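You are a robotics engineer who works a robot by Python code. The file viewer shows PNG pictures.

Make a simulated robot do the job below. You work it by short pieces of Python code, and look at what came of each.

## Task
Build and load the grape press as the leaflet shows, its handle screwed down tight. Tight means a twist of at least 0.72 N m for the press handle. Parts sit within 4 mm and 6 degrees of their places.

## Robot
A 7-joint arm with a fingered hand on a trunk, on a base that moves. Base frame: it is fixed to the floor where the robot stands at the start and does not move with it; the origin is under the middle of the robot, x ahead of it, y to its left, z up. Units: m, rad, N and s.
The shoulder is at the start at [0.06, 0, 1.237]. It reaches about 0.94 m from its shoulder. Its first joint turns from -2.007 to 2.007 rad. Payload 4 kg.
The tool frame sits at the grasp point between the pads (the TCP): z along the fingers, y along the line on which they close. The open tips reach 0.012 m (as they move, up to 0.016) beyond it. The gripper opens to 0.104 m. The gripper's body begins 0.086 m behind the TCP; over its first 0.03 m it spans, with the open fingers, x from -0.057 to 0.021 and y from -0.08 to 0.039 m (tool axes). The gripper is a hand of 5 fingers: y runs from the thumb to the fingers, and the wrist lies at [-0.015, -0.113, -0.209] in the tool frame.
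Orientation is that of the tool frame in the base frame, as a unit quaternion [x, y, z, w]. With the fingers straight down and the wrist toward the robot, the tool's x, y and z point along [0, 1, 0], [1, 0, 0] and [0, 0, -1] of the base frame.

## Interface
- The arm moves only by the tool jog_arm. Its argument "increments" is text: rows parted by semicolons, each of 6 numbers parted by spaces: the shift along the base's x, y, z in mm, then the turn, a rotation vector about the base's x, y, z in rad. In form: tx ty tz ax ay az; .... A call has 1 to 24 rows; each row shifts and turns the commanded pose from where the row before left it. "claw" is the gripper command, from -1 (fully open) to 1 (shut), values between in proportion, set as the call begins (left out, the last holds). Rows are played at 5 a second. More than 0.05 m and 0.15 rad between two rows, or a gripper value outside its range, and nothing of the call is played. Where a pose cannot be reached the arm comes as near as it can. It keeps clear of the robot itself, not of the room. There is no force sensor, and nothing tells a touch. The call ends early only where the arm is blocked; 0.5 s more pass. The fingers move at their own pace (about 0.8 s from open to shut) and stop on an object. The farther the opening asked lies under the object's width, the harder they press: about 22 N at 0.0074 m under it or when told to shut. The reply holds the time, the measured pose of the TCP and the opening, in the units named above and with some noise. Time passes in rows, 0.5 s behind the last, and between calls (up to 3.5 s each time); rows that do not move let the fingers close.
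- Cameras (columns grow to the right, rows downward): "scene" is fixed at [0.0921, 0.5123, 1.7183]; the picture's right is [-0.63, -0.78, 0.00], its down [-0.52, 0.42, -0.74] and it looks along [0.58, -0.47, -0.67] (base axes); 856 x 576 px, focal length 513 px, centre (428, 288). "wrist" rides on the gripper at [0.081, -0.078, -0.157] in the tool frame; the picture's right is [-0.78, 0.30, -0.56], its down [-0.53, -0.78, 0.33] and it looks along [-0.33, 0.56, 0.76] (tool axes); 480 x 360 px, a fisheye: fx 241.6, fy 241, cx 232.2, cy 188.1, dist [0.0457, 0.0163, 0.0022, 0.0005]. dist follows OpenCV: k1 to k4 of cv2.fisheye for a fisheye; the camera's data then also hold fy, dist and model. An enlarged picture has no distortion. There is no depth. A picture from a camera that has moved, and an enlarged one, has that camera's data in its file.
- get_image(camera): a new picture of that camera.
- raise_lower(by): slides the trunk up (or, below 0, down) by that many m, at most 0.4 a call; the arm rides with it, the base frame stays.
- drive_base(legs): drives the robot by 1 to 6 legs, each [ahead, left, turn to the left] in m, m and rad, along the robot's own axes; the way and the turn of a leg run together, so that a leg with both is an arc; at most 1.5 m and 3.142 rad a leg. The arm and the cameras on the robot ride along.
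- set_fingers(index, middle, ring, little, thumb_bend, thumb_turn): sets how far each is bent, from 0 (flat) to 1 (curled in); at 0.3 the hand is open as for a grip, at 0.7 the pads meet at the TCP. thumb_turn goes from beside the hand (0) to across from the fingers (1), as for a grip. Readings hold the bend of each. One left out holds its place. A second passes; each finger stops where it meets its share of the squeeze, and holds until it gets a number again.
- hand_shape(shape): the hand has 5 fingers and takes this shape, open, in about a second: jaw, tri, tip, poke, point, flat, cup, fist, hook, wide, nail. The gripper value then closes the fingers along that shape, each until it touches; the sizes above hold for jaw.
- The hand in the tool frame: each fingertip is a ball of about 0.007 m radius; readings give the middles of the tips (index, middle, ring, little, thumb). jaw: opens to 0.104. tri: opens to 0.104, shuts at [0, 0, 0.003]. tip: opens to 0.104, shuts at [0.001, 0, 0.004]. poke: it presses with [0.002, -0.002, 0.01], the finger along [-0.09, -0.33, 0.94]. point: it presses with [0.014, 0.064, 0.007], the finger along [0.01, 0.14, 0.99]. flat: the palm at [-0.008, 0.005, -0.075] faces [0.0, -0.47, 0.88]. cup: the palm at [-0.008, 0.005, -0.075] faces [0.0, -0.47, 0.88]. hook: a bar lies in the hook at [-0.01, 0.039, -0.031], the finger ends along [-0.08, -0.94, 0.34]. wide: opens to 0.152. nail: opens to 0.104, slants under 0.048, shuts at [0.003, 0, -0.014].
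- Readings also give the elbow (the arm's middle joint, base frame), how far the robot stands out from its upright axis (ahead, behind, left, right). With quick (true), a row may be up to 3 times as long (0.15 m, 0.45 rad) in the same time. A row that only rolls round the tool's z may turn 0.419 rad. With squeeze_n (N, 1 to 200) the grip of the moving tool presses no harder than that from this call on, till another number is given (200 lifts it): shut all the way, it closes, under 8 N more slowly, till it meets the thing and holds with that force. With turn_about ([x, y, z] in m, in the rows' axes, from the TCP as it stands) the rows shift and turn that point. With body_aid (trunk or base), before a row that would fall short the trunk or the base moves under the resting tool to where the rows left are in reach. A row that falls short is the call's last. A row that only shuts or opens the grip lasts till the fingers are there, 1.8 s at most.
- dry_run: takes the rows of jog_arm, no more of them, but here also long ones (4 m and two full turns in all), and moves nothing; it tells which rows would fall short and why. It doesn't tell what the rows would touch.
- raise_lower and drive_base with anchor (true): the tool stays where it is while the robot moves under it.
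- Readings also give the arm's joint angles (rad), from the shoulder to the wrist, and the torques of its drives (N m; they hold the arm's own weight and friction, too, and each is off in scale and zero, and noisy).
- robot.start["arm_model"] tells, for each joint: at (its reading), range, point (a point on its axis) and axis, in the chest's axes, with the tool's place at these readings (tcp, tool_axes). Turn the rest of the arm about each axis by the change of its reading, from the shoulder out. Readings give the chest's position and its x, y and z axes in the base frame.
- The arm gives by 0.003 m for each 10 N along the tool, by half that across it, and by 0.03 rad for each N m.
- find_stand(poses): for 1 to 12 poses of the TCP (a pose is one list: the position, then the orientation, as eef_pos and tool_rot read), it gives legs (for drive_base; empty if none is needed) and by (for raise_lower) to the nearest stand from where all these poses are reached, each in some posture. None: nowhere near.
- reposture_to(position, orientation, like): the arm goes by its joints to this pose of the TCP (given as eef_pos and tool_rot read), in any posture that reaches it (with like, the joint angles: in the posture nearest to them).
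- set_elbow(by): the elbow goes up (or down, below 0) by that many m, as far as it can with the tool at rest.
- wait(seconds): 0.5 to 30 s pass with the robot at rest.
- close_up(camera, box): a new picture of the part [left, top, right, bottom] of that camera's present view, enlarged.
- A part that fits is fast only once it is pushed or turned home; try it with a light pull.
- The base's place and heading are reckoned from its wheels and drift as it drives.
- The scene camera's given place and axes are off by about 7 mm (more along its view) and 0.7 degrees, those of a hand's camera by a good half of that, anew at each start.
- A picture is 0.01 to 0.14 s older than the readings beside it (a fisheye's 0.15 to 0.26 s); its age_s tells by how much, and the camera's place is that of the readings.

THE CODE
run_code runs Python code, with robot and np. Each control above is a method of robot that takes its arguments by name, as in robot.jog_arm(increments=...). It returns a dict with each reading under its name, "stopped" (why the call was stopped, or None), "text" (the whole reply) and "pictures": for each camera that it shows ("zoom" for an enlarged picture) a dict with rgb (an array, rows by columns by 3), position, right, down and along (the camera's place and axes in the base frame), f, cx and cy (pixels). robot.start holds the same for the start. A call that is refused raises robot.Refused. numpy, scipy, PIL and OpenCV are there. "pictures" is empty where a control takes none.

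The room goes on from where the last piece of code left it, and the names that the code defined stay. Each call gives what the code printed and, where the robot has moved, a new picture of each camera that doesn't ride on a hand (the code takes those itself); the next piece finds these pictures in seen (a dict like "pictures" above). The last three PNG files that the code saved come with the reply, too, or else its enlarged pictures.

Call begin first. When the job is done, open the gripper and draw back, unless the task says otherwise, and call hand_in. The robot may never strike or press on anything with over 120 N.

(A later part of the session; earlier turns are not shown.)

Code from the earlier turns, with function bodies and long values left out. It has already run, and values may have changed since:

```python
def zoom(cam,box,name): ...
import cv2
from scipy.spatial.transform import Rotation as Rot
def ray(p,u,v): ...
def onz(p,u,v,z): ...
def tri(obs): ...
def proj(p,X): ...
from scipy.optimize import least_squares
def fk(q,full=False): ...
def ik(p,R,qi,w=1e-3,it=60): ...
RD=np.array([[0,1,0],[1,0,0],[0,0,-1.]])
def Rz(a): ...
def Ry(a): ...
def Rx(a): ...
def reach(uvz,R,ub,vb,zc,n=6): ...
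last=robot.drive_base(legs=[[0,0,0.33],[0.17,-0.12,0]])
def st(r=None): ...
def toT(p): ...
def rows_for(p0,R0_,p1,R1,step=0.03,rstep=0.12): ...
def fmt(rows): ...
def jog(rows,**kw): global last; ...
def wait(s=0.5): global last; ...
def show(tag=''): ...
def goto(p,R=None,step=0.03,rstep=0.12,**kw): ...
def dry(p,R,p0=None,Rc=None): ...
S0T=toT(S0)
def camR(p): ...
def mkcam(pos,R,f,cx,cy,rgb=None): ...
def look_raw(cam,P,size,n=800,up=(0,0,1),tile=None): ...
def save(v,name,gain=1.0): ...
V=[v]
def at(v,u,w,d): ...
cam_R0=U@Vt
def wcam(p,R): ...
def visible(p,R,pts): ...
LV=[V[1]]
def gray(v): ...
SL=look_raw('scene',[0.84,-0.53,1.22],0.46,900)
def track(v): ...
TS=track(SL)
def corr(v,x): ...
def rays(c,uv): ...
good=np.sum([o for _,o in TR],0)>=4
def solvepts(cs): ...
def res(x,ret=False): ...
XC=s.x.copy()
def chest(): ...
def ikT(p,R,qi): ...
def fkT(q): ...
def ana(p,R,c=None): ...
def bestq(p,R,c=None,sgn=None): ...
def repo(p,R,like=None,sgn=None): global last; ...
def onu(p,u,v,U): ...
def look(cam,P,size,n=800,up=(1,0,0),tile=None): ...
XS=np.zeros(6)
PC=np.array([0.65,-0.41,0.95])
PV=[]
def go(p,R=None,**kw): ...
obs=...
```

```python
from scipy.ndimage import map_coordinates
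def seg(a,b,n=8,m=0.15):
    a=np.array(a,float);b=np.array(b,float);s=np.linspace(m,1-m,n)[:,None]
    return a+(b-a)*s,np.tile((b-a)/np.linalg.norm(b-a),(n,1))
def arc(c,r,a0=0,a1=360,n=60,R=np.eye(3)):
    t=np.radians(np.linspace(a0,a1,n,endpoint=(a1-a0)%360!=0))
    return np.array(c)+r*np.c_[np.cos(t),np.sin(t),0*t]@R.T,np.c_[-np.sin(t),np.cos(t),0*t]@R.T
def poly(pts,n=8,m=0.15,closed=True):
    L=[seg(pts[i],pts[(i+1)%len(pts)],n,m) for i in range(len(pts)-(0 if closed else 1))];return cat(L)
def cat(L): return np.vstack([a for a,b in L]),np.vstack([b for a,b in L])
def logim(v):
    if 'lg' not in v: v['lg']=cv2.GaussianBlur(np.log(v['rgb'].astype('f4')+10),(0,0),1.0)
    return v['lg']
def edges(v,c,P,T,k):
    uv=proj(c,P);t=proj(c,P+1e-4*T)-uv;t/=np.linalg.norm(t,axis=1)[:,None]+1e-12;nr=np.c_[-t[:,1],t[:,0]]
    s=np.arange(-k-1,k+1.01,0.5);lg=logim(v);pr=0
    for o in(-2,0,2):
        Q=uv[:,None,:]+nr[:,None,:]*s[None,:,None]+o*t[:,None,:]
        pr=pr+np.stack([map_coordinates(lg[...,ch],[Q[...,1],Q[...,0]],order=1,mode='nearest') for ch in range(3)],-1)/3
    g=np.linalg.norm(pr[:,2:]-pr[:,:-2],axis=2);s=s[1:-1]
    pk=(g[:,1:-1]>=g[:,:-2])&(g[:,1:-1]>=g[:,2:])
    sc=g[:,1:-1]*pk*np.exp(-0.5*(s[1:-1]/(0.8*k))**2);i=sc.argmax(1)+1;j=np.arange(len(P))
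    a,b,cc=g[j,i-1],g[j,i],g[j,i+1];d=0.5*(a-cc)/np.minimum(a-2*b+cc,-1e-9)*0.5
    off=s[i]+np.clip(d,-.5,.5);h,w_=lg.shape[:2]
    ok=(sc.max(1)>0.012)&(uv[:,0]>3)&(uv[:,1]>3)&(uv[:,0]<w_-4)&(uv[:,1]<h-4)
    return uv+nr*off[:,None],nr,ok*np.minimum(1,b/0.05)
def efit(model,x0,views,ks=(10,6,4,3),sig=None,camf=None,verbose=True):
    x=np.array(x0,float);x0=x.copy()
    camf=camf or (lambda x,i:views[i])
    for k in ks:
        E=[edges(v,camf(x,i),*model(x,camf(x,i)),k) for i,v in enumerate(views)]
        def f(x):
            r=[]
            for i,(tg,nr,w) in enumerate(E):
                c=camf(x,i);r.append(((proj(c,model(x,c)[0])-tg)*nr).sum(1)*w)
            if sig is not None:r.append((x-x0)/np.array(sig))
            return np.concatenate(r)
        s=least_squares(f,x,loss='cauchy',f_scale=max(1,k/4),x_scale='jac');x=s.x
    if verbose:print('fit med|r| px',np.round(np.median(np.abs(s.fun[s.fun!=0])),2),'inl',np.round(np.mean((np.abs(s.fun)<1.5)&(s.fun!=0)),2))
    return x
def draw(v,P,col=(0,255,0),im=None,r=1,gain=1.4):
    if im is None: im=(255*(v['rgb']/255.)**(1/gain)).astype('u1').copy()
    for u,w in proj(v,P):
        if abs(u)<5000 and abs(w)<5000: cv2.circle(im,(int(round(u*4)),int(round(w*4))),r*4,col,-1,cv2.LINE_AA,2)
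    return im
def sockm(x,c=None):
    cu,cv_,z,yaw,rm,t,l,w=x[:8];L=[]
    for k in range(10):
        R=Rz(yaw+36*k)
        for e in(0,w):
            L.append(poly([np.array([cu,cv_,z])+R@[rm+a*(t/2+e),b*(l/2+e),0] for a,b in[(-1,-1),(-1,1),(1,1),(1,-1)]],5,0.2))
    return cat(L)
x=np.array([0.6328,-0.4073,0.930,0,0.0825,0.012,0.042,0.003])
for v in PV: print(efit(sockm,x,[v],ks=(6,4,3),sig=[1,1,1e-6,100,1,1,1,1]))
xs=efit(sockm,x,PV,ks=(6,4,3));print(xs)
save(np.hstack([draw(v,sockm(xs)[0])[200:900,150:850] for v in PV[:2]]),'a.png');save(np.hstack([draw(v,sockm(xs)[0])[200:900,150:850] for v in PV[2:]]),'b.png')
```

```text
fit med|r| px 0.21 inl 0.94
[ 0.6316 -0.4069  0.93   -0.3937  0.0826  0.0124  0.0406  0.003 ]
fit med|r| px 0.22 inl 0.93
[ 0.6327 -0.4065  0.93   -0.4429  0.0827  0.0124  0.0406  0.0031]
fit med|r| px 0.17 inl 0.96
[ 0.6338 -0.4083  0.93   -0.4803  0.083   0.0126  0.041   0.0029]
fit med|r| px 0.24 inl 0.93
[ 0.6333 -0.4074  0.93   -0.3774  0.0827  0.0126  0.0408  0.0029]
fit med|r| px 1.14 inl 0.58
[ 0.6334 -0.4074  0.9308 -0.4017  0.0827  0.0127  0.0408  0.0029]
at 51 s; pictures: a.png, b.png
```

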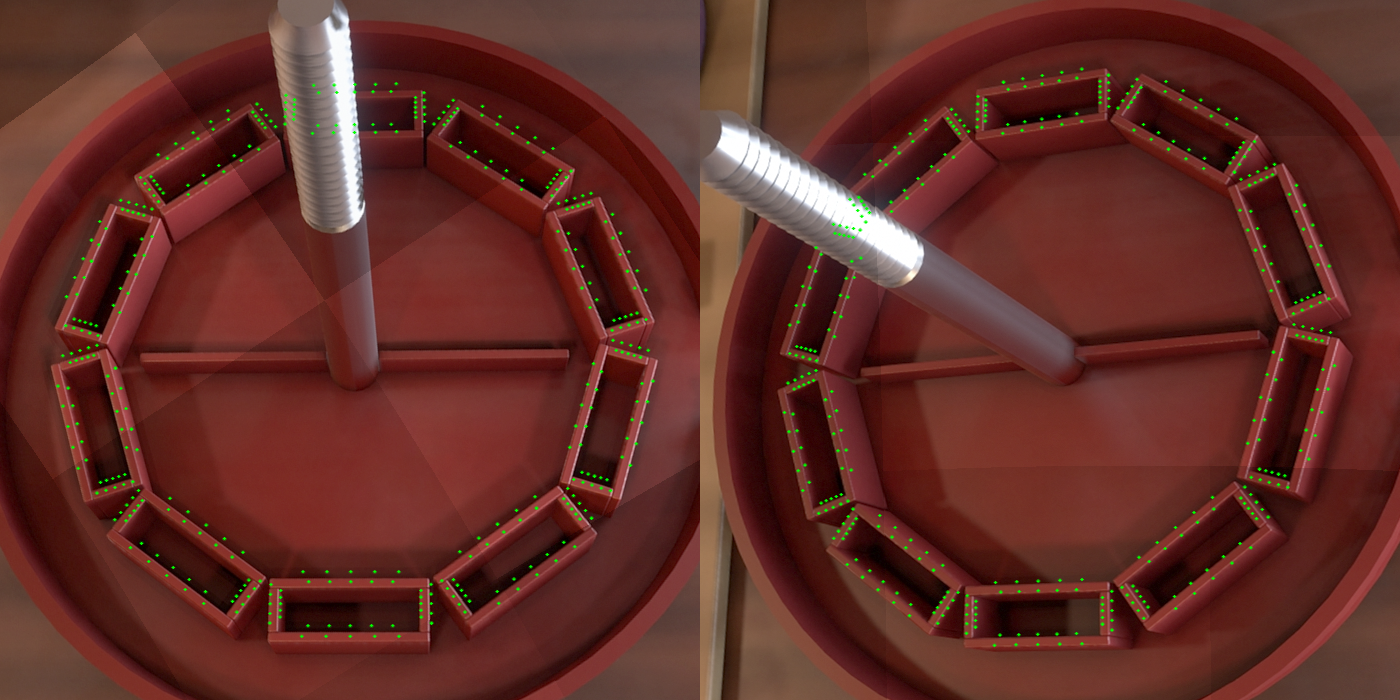

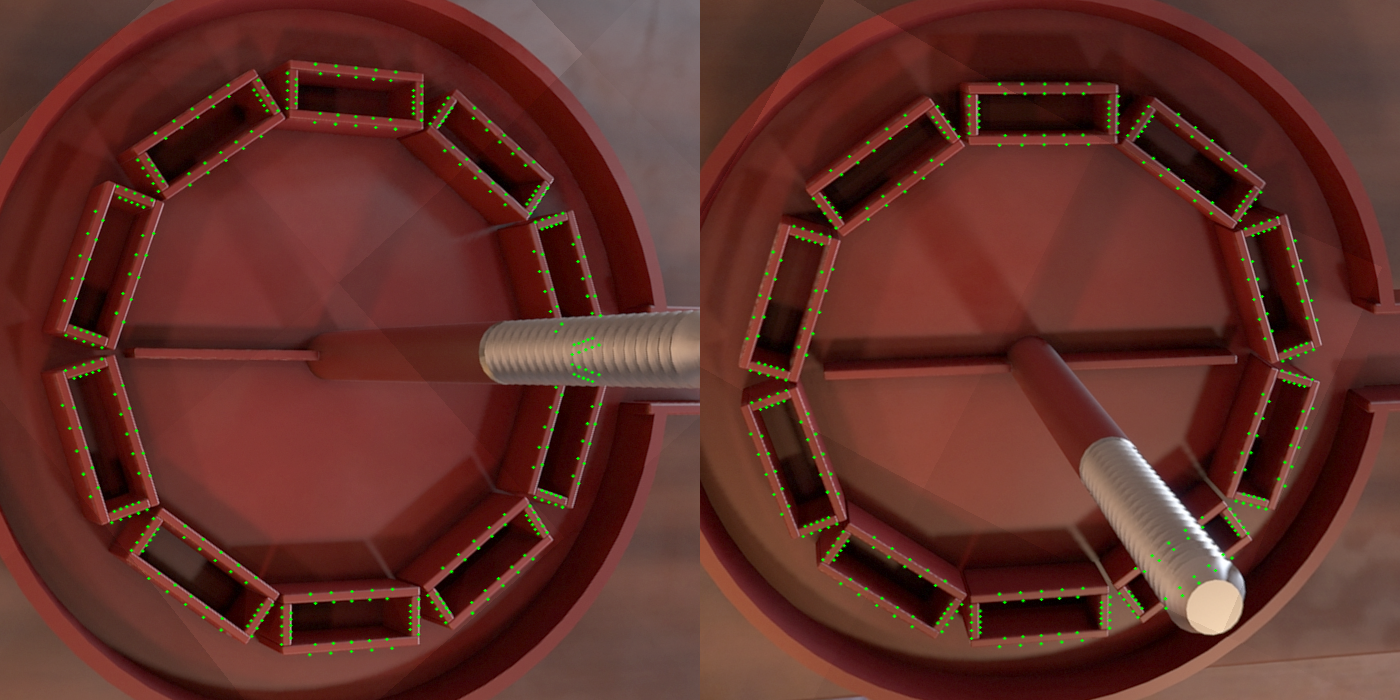

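```python
PO=[]
for v,tp in zip(PV,obs['top']):
    xi=efit(sockm,xs,[v],ks=(6,4,3),sig=[1,1,1e-6,100,1,1,1,1],verbose=False)
    cen=lambda x:np.array([[x[0],x[1],x[2]]+Rz(x[3]+36*k)@[x[4],0,0] for k in range(10)])
    PO.append((proj(v,cen(xi)),np.array(tp,float)))
def res2(y,ret=False):
    x=y[:6];r1,X=res(x,True)
    out=[(a/np.sqrt(len(a)/4)).ravel() for a in r1];rr=[]
    for v,(uv,tp) in zip(PV,PO):
        c=corr(v,x);a=(proj(c,cen(y[6:11]))-uv)/c['f']*1000;b=(proj(c,[y[6],y[7],y[11]])[0]-tp)/c['f']*1000
        out+=[a.ravel()*0.6,b*0.7];rr.append((a.mean(0),b))
    if ret:return rr,[a.mean(0) for a in r1]
    return np.r_[np.concatenate(out),x[:3]/0.007,x[3:]/0.004]
s2=least_squares(res2,np.r_[XC,xs[:5],1.112],x_scale='jac');print(s2.x)
for a in res2(s2.x,True):print(*a,sep='\n')
print('sd',np.sqrt(np.diag(np.linalg.inv(s2.jac.T@s2.jac))))
print('cam offset in tool',cam_R0@s2.x[3:6])
```

```text
[-0.0055 -0.0078 -0.003  -0.0014  0.0053 -0.0074  0.633  -0.4075  0.9315 -0.4328  0.0825  1.1122]
(array([-1.2896, -0.281 ]), array([ 0.4658, -4.3523]))
(array([ 0.8756, -0.7422]), array([ 2.2289, -1.0857]))
(array([-1.0128,  1.1016]), array([-2.9648,  1.1295]))
(array([1.1587, 0.7061]), array([ 0.6762, -0.1985]))
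[-0.7557 -0.9738]
[-0.2374  0.2173]
[1.4429 0.8086]
[ 0.4856 -0.6255]
[-1.2302 -0.1747]
[0.2347 0.7092]
sd [0.0013 0.0013 0.001  0.0006 0.0006 0.0004 0.0001 0.0001 0.001  0.1006 0.0002 0.0008]
cam offset in tool [ 0.0007 -0.0087 -0.0031]
at 51 s; pictures: none, as the robot has not moved
```

```python
XC=s2.x[:6].copy();xs[:5]=s2.x[6:11];ZTOP=s2.x[11]
def recal(v):
    c=corr(v,XC if v['cam']=='wrist' else XS);v.update({k:c[k] for k in('position','right','down','along')});return v
for v in PV+V+LV:recal(v)
go([0.56,-0.33,1.20],Rz(-80)@RD);wait()
def tipsW():
    p,R=st();return p+np.array(last['fingertips'])@R.T
def drawtips(v,im=None,rad=0.007):
    p,R=v['tool'];T=p+v['tips']@R.T
    if im is None: im=(255*(v['rgb']/255.)**(1/1.4)).astype('u1').copy()
    for t,(u,w) in zip(T,proj(v,T)):
        rr=v['f']*rad/((t-v['position'])@v['along']);cv2.circle(im,(int(u*4),int(w*4)),int(rr*4),(0,255,0),1,cv2.LINE_AA,2)
    return im
v=look('wrist',st()[0],0.16,900,up=-st()[1][:,2]);save(drawtips(v),'a.png')
jog([np.zeros(6)]*2,claw=0.75);wait();print(last['fingertips'],last['gripper_width'])
v=look('wrist',st()[0],0.10,900,up=-st()[1][:,2]);save(drawtips(v),'b.png')
# scene camera
XL=res(XC,True)[1]
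SP=look_raw('scene',PC,0.30,900,up=(0,0,1))
okS=TS[1]&good
def rs(x):return ((proj(corr(SL,x),XL[okS])-TS[0][okS])/SL['f']*1000).ravel()
s3=least_squares(lambda x:np.r_[rs(x),x[:3]/0.02,x[3:]/0.02],np.zeros(6),x_scale='jac',loss='soft_l1');print(s3.x,np.std(rs(s3.x)))
XS=s3.x;recal(SP);save(draw(SP,np.vstack([sockm(xs)[0],[[xs[0],xs[1],ZTOP]]])),'c.png')
```

```text
[[0.0053, 0.013, 0.004], [-0.0115, 0.0144, 0.0039], [-0.0264, 0.0135, -0.0004], [-0.0432, 0.0152, -0.0119], [-0.0002, -0.0143, 0.0029]] 0.0117
[-0.003  -0.0036  0.0063  0.015   0.0069 -0.0118] 0.1009316162442372
at 57 s; pictures: scene, a.png, b.png, c.png
```

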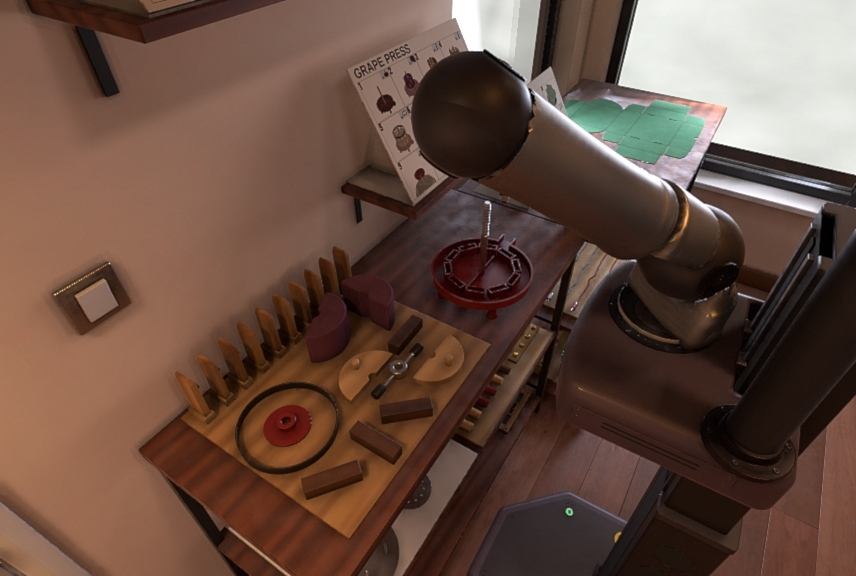

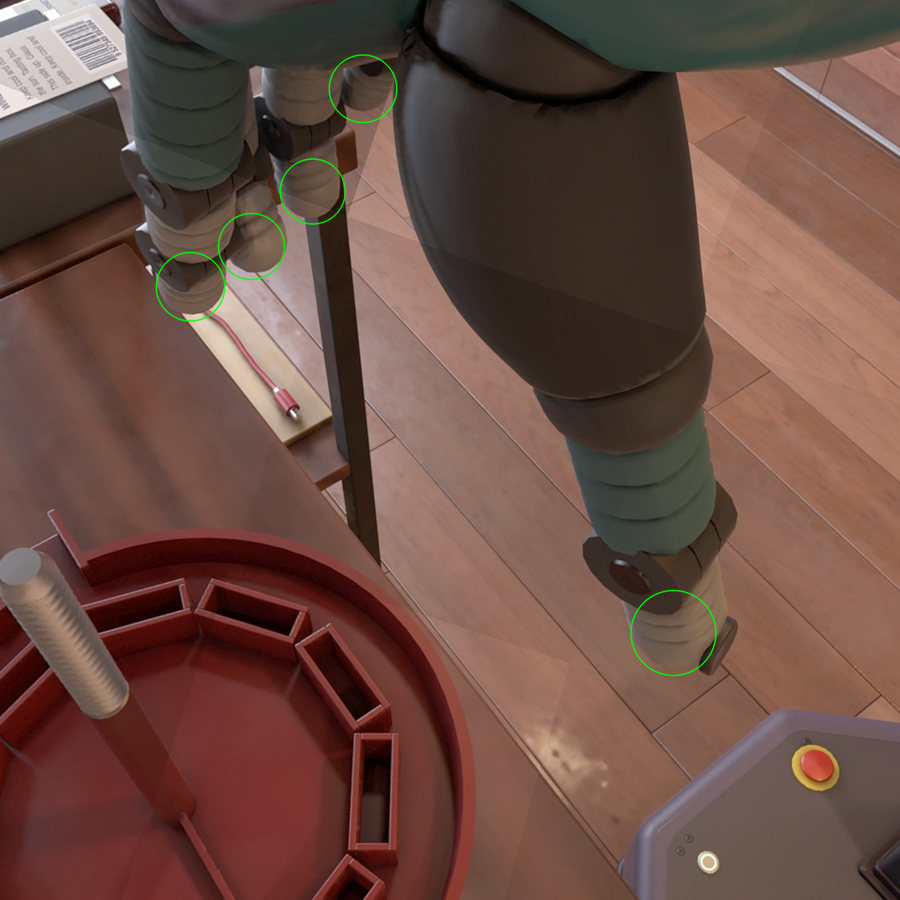

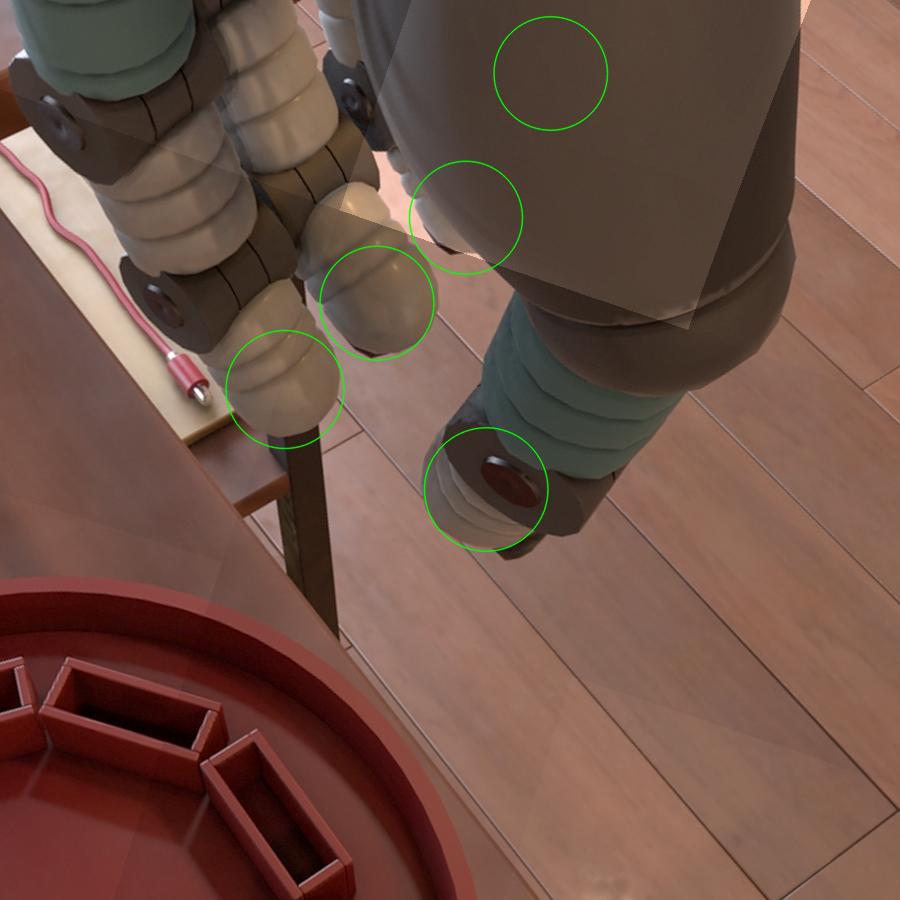

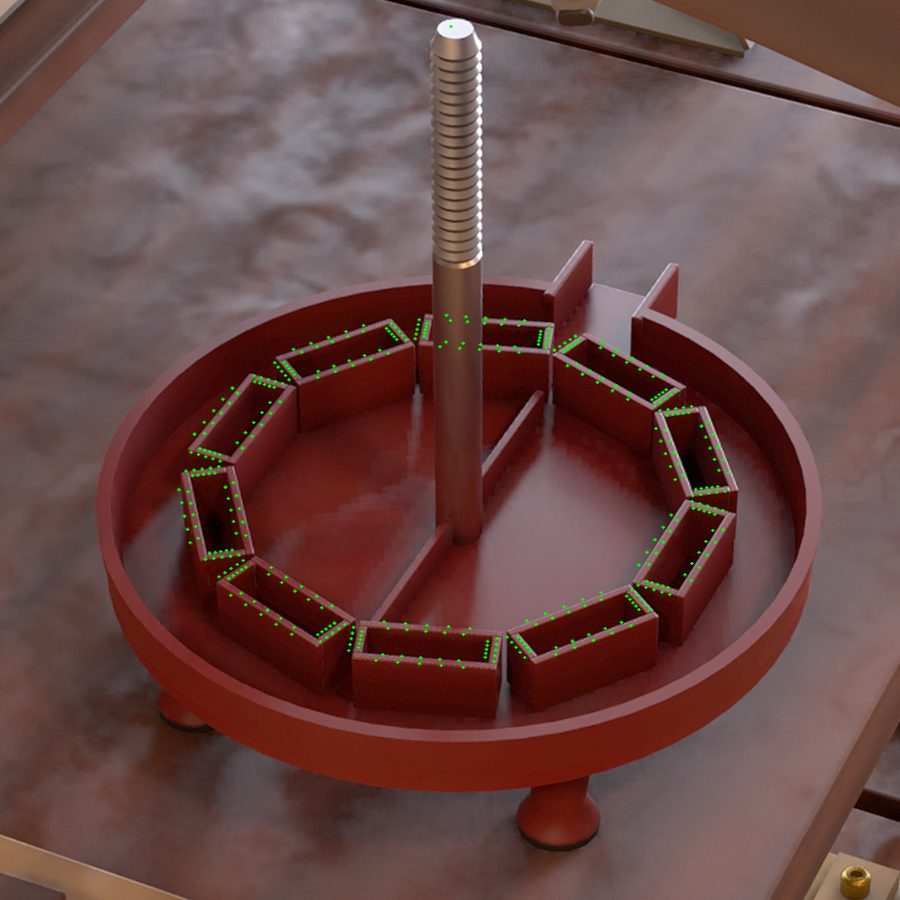

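```python
xi=efit(sockm,xs,[SP],ks=(6,4,3),sig=[1,1,1e-6,100,1e-6,1,1,1]);uvS=proj(SP,cen(xi))
def rs2(x):
    c=corr(SP,x)
    return np.r_[rs(x)*0.15,((proj(c,cen(xs))-uvS)/c['f']*1000).ravel()*0.6,(proj(c,[xs[0],xs[1],ZTOP])[0]-[455,27.5])/c['f']*1000,x[:3]/0.02,x[3:]/0.02]
XS=least_squares(rs2,XS,x_scale='jac').x;print(XS,np.abs(rs2(XS)).max());recal(SP)
jog([np.zeros(6)],claw=-1)
repo([0.62,-0.25,1.22],RD,sgn=1)
MV=[V[0]]
go([0.70,-0.24,1.14],RD);wait();show()
MV.append(look('wrist',[0.80,-0.12,0.92],0.42,1200));save(MV[-1],'a.png',1.2)
MF=[look('wrist',[0.63,-0.10,0.88],0.34,1000)];save(MF[-1],'b.png',1.2)
```

```text
fit med|r| px 0.22 inl 0.99
[-0.003  -0.0018  0.0091  0.0115  0.0062 -0.0096] 0.5762398631073054
repo p [ 0.6198 -0.25    1.2198] w 0.0986 q [ 0.478  0.188 -0.021  2.178  1.004  0.339 -1.375]
 p [ 0.6995 -0.2389  1.1408] w 0.0986 q [ 0.646  0.557  0.314  2.     1.546  0.087 -1.932]
at 69 s; pictures: scene, a.png, b.png
```

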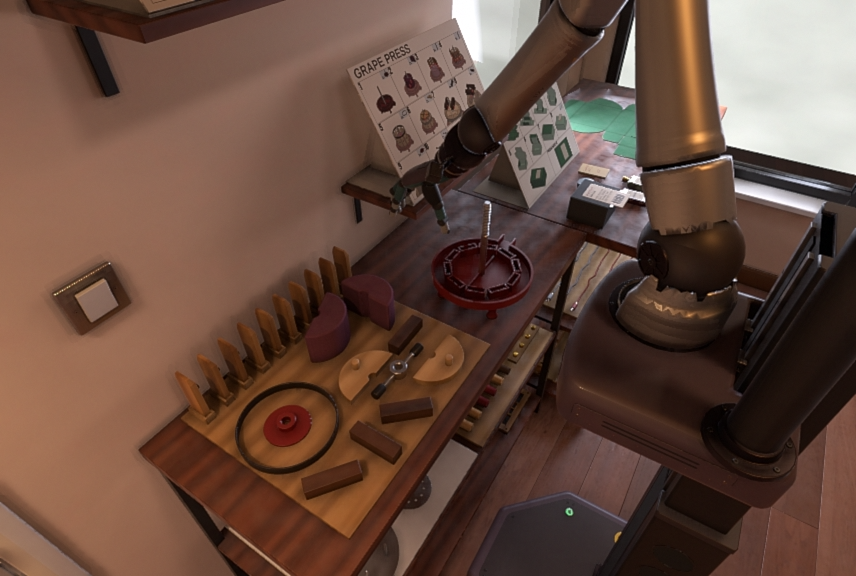

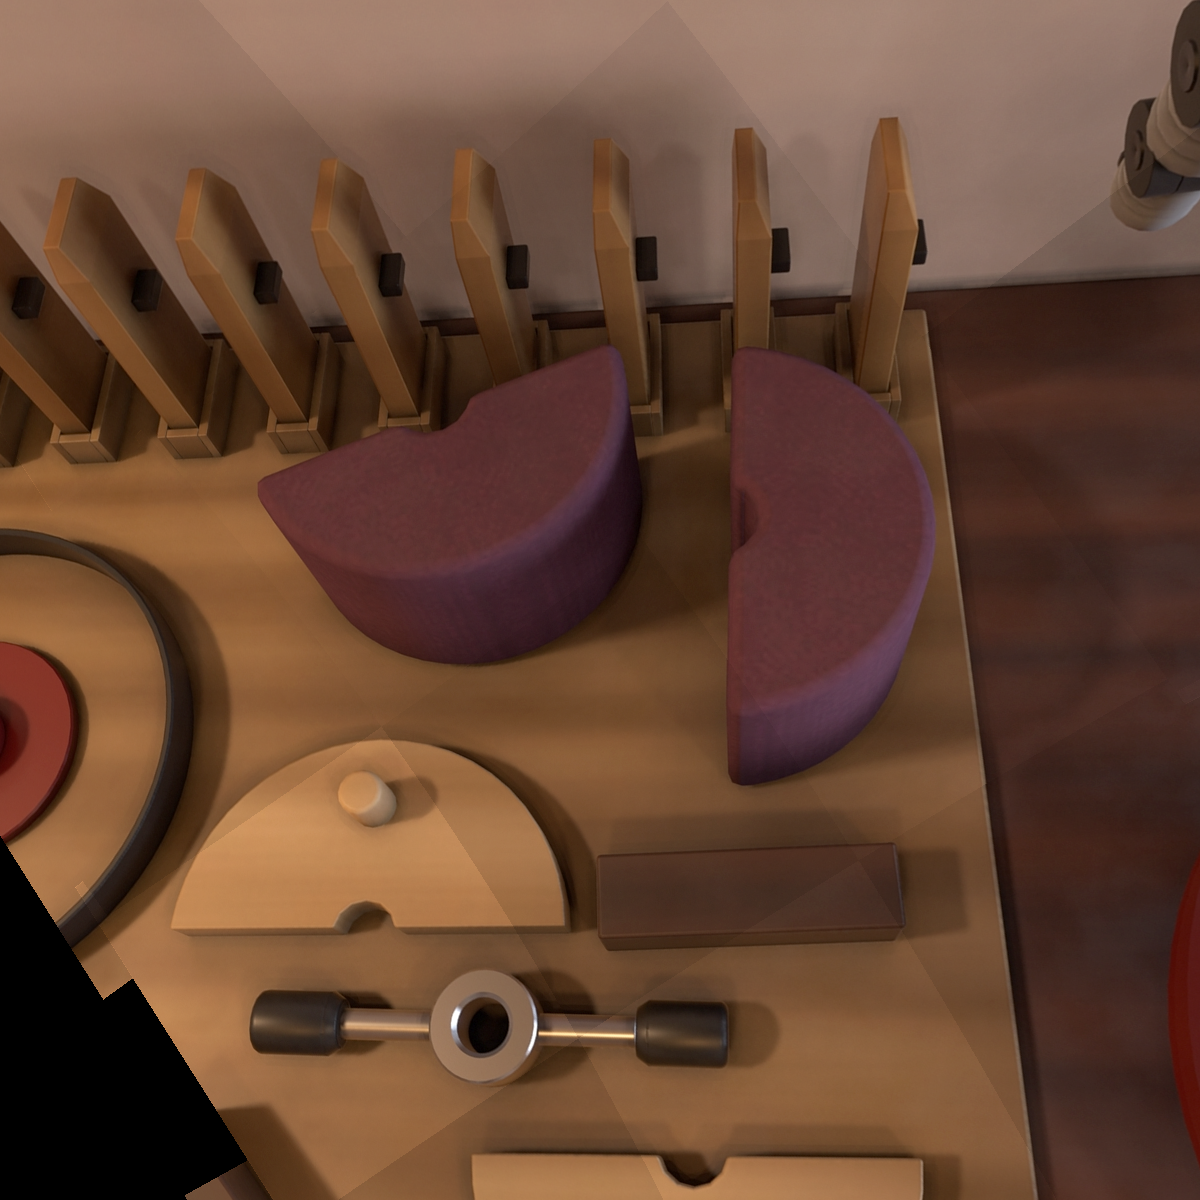

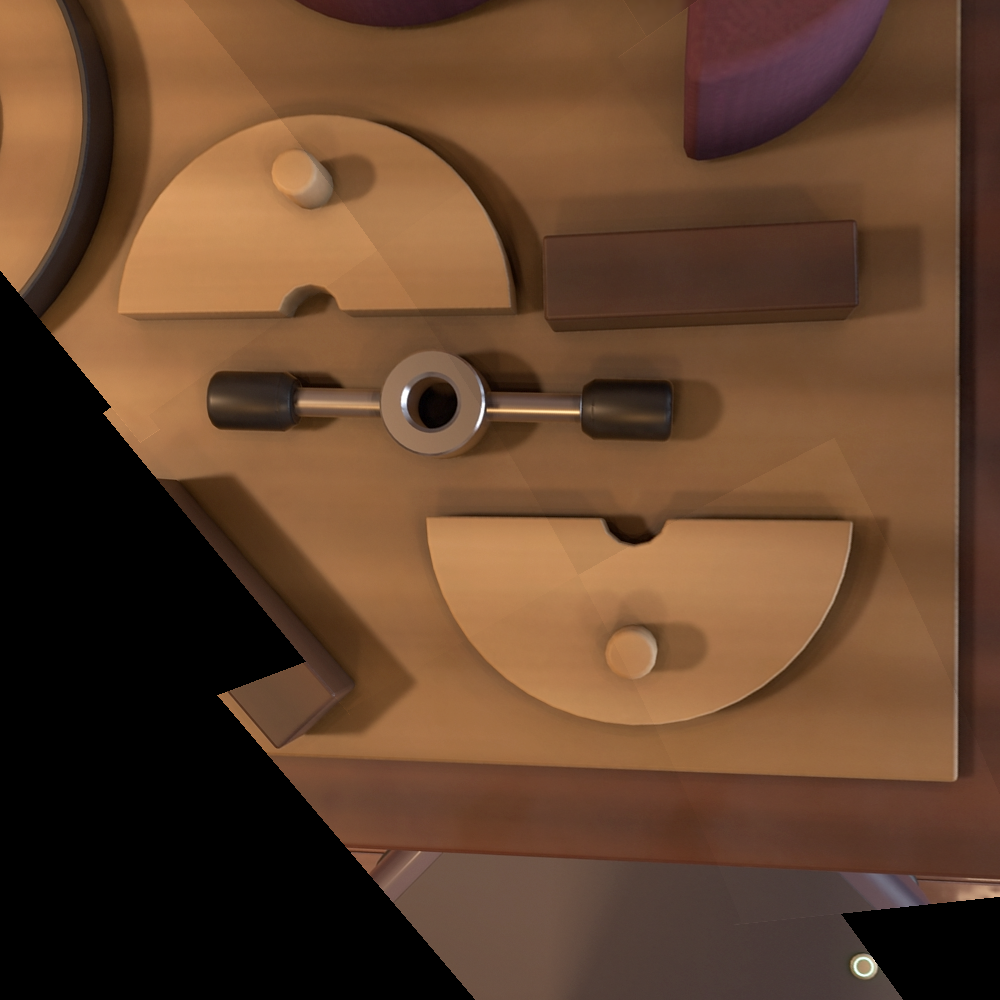

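```python
go([0.70,0.06,1.14],Rz(-20)@RD);wait();show()
MV.append(look('wrist',[0.82,0.06,0.92],0.46,1200));save(MV[-1],'a.png',1.2)
MF.append(look('wrist',[0.65,0.06,0.88],0.38,1100));save(MF[-1],'b.png',1.2)
SM=look('scene',[0.74,0.0,0.9],0.62,1400,up=(0,0,1));save(SM['rgb'][150:1250],'c.png',1.3)
```

```text
p [0.6992 0.0589 1.1393] w 0.0986 q [-0.899  0.648 -0.497  1.897  2.44  -0.314 -1.593]
at 73 s; pictures: scene, a.png, b.png, c.png
```

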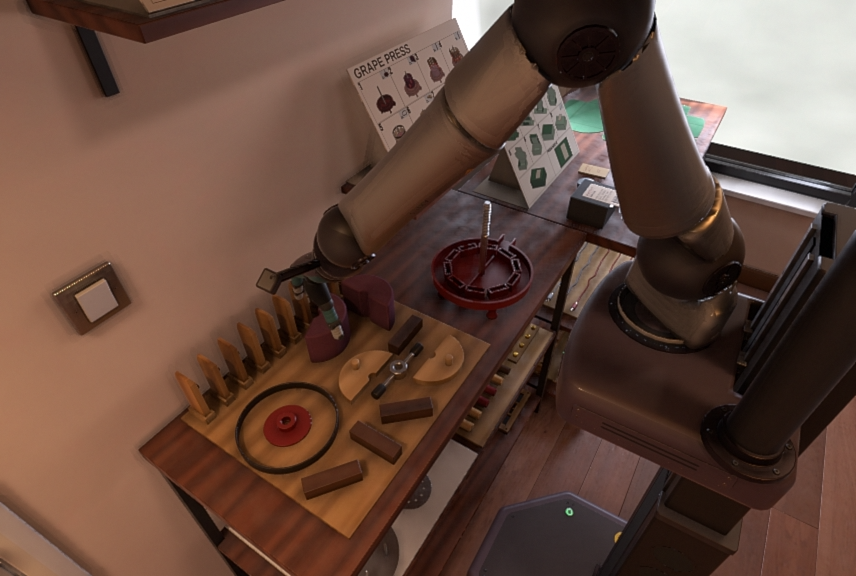

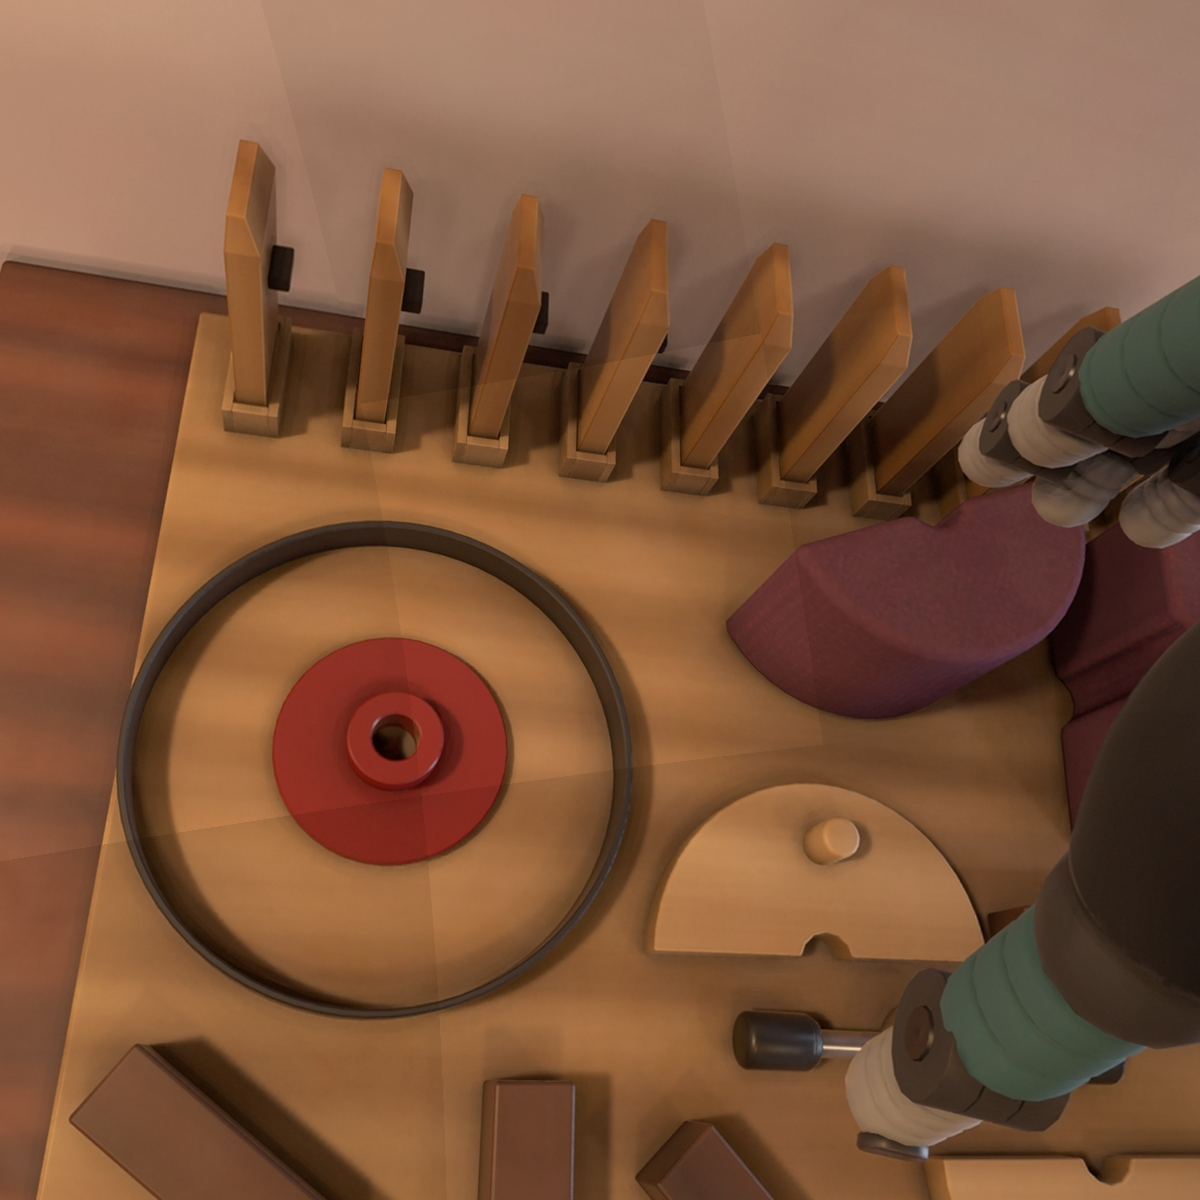

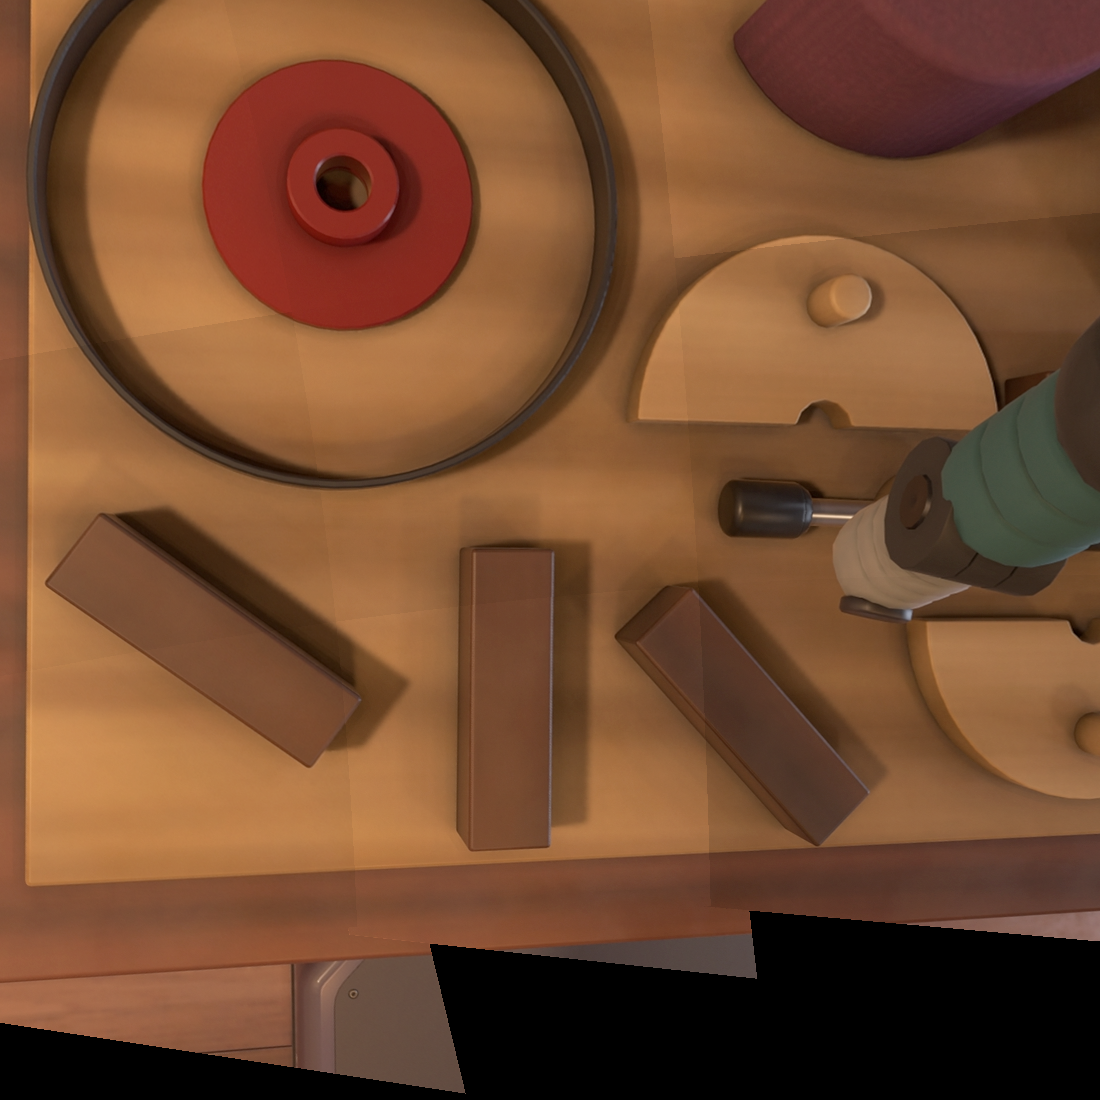

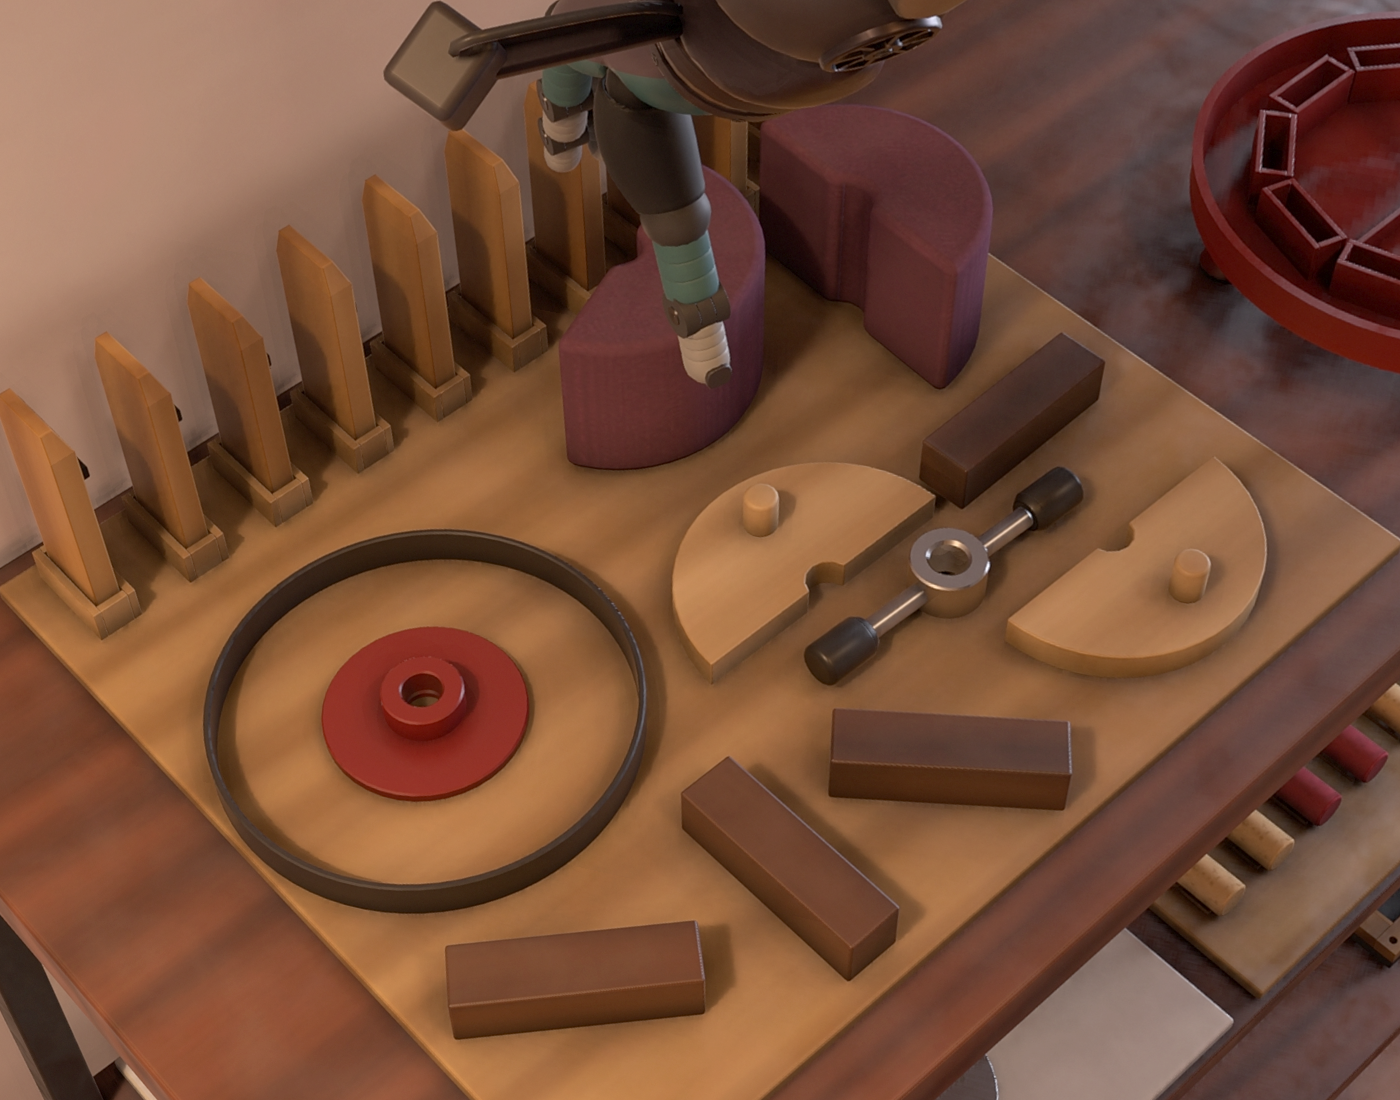

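```python
A0,A1,A2=MV;F0,F1=MF
def T_(n,*o):
    x,e=tri([(v,u,w+(150 if v is SM else 0)) for v,u,w in o]);print(n,x,np.round(e*1000,1));return x
T_('st0 top near L',(A2,226,215),(A0,69,97),(SM,42,434))
T_('st0 top near R',(A2,244,218),(A0,80,98),(SM,54,426))
T_('st0 top far R',(A2,258,142),(A0,91,58),(SM,11,389))
T_('st0 shoulder near L',(A2,225,253),(SM,54,467))
T_('st0 shoulder near R',(A2,258,256),(SM,76,455))
T_('st0 lug near R top',(A2,290,279),(A0,131,141))
T_('st0 lug far R top',(A2,294,247),(A0,132,124))
T_('st0 rack near L top',(A2,223,413),(A0,116,239),(SM,96,616))
T_('st0 rack near R top',(A2,278,418),(A0,152,240),(SM,135,590))
T_('st0 rack near L bot',(A2,224,431),(A0,122,252),(SM,103,639))
T_('st3 top near R',(A2,667,292),(A1,59,248),(A0,337,106),(SM,331,264))
T_('st8 top near R',(A1,752,201),(A0,743,123))
T_('st8 top far R',(A1,753,129),(A0,746,86))
T_('grapeA left corner top',(A1,260,488),(A0,446,264),(A2,802,548),(SM,563,344))
T_('grapeA right corner top',(A1,609,348),(A0,653,207))
T_('grapeB far corner top',(A1,740,350),(A0,725,213),(SM,764,130))
T_('grapeB near corner top',(A1,738,709),(A0,713,420),(SM,948,264))
T_('block1 c',(F1,103,514),(A0,47,572),(SM,446,946));T_('block1 c',(F1,46,584),(A0,12,608),(SM,451,1005));T_('block1 c',(F1,309,767),(A0,142,723),(SM,703,980));T_('block1 c',(F1,361,699),(A0,179,683),(SM,697,922))
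T_('block1 bottom',(SM,455,1038),(F1,58,580))
T_('mat FR',(F0,957,779),(A0,890,821),(SM,1400,541))
T_('mat BL',(A2,200,314),(SM,0,590))
T_('handle top',(F0,433,402),(A0,569,582),(SM,948,558))
T_('knob1',(F0,296,173),(F1,851,295),(SM,761,495));T_('knob2',(F0,631,653),(A0,704,725),(SM,1191,560))
T_('plate top',(F1,343,184),(A0,210,411),(SM,422,690))
T_('board1 L',(F0,119,313),(F1,639,419),(SM,711,664));T_('board1 R',(F0,511,307),(SM,935,496))
T_('board2 L',(F0,427,518),(F1,926,620),(SM,1008,622));T_('board2 R',(F0,851,521),(SM,1216,458))
print('wall foot',onz(A1,1100,282,0.861),onz(A2,100,272,0.861))
```

```text
st0 top near L [0.8992 0.2113 0.9956] [0.5 0.6 0.8]
st0 top near R [0.8993 0.2055 0.9955] [0.2 0.8 1. ]
st0 top far R [0.9328 0.2056 0.9933] [0.9 0.7 0.2]
st0 shoulder near L [0.8976 0.2119 0.9778] [0.1 0.1]
st0 shoulder near R [0.8985 0.2012 0.977 ] [0.8 0.8]
st0 lug near R top [0.912  0.1923 0.9502] [0.4 0.4]
st0 lug far R top [0.9235 0.1924 0.9534] [1. 1.]
st0 rack near L top [0.8897 0.2172 0.8866] [1.  1.7 1.7]
st0 rack near R top [0.8928 0.1954 0.883 ] [0.5 1.7 1.7]
st0 rack near L bot [0.8898 0.2177 0.8716] [1.1 0.9 0.8]
st3 top near R [0.8981 0.0622 0.9952] [1.4 1.4 1.6 1.9]
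st8 top near R [ 0.9024 -0.1759  0.9887] [1.2 1.2]
st8 top far R [ 0.9249 -0.1777  0.9966] [0.2 0.2]
grapeA left corner top [ 0.823  -0.0028  0.9534] [1.7 0.3 2.1 1. ]
grapeA right corner top [ 0.8658 -0.1254  0.9591] [0.7 0.7]
grapeB far corner top [ 0.869  -0.1711  0.9494] [0.5 1.4 1.5]
grapeB near corner top [ 0.7337 -0.1594  0.9503] [ 4.6 10.2  6.8]
block1 c [0.6506 0.2124 0.8963] [1.9 0.9 1.8]
block1 c [0.6294 0.2278 0.8963] [1.  0.6 1.5]
block1 c [0.5696 0.1492 0.8956] [1.2 1.8 2.5]
block1 c [0.5908 0.133  0.8948] [1.4 1.5 2.1]
block1 bottom [0.6297 0.2286 0.8706] [1.4 1.4]
mat FR [ 0.5252 -0.2494  0.869 ] [1.2 0.8 1.9]
mat BL [0.95   0.2348 0.8667] [0.3 0.3]
handle top [ 0.651  -0.0763  0.8912] [1.  0.3 1.2]
knob1 [ 0.7263 -0.0333  0.9065] [1.4 1.3 1.4]
knob2 [ 0.5689 -0.143   0.9059] [0.7 1.  1.7]
plate top [0.7584 0.1385 0.8892] [1.4 0.8 1.2]
board1 L [0.6842 0.0372 0.8869] [0.9 1.8 1.9]
board1 R [ 0.683  -0.1021  0.8857] [0.8 0.8]
board2 L [ 0.612  -0.0738  0.886 ] [1.1 2.1 1.8]
board2 R [ 0.61   -0.214   0.8845] [0. 0.]
wall foot [ 0.9581 -0.3316  0.861 ] [0.9677 0.2797 0.861 ]
at 73 s; pictures: none, as the robot has not moved
```

```python
ZM=0.868
def prism_sil(O,Nn,Tt,z0,z1,c,rho,R=np.eye(3),t=np.zeros(3)):
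    """outline points O (n,3; z=0), outward normals Nn, tangents Tt in the part frame; silhouette points for camera c"""
    cp=R.T@(c['position']-t)
    front=((cp-O)*Nn).sum(1)>0
    Cc=O-rho*Nn+np.where(front,z0+rho,z1-rho)[:,None]*[0,0,1.]
    n=np.cross(Tt,Cc-cp);n/=np.linalg.norm(n,axis=1)[:,None]
    o=Nn+np.where(front,-1,1)[:,None]*[0,0,1.];n*=np.sign((n*o).sum(1))[:,None]
    return (Cc+rho*n)@R.T+t,Tt@R.T
def grape_pts(Rg,g,h,c,R,t,rho=0.004):
    # part frame: origin on the axis at the bottom, +x = flat face's outward normal
    a=np.radians(np.linspace(100,260,40));N1=np.c_[np.cos(a),np.sin(a),0*a];T1=np.c_[-np.sin(a),np.cos(a),0*a]
    y=np.r_[np.linspace(-0.058,-0.017,10),np.linspace(0.017,0.058,10)]
    O=np.vstack([Rg*N1,np.c_[-g+0*y,y,0*y]]);Nn=np.vstack([N1,np.tile([1.,0,0],(20,1))]);Tt=np.vstack([T1,np.tile([0,1.,0],(20,1))])
    return prism_sil(O,Nn,Tt,0,h,c,rho,R,t)
def grm(x,c):
    return cat([grape_pts(x[6],x[7],x[8],c,Rz(x[2+3*i]),np.array([x[3*i],x[3*i+1],ZM])) for i in range(2)])
xg=np.array([0.846,-0.063,19,0.801,-0.165,88,0.069,0.002,0.086])
GV=[A0,A1,A2,SM]
xg=efit(grm,xg,GV,ks=(20,14,8,5,4));print(xg)
def crop(v,im,P,m=30,h=500):
    uv=proj(v,P);a=np.maximum(uv.min(0)-m,0).astype(int);b=(uv.max(0)+m).astype(int);c=im[a[1]:b[1],a[0]:b[0]]
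    return cv2.resize(c,(int(c.shape[1]*h/c.shape[0]),h),interpolation=cv2.INTER_AREA if c.shape[0]>h else cv2.INTER_CUBIC)
def sheet(model,x,views,name,h=450,cols=2,m=30):
    ims=[crop(v,draw(v,model(x,v)[0]),model(x,v)[0],m,h) for v in views]
    rows=[np.hstack(ims[i:i+cols]) for i in range(0,len(ims),cols)];Wm=max(r.shape[1] for r in rows)
    save(np.vstack([np.pad(r,((0,0),(0,Wm-r.shape[1]),(0,0))) for r in rows]),name)
sheet(grm,xg,GV,'a.png')
S0c=dict(S0T);Rr=camR(S0T);Rn=Rr@Rot.from_rotvec(XS[:3]).as_matrix();S0c.update(position=S0T['position']+Rr@XS[3:],right=Rn[:,0],down=Rn[:,1],along=Rn[:,2])
print('shelf corner',tri([(S0c,414.5,207.5),(PV[3],92,153)]))
print('leaflet corner',tri([(S0c,412.8,205.2),(PV[3],206,39),(LV[0],52,1027)]))
n=np.linalg.svd(XL[good]-XL[good].mean(0))[2][2];print('leaflet plane',XL[good].mean(0),n,XL[good].min(0),XL[good].max(0))
print(onz(PV[3],990,173,1.10))
```

```text
fit med|r| px 0.79 inl 0.65
[ 0.8539 -0.0631 21.4731  0.8019 -0.1626 86.6727  0.0673  0.0031  0.0867]
shelf corner (array([ 0.7538, -0.3084,  1.1131]), array([0.0018, 0.0018]))
leaflet corner (array([ 0.7719, -0.3276,  1.1002]), array([0.002 , 0.0003, 0.0018]))
leaflet plane [ 0.8457 -0.5311  1.2394] [-0.8669  0.0076  0.4984] [ 0.7707 -0.7318  1.1104] [ 0.915  -0.34    1.3584]
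[ 0.7511 -0.4727  1.1   ]
at 73 s; pictures: a.png
```

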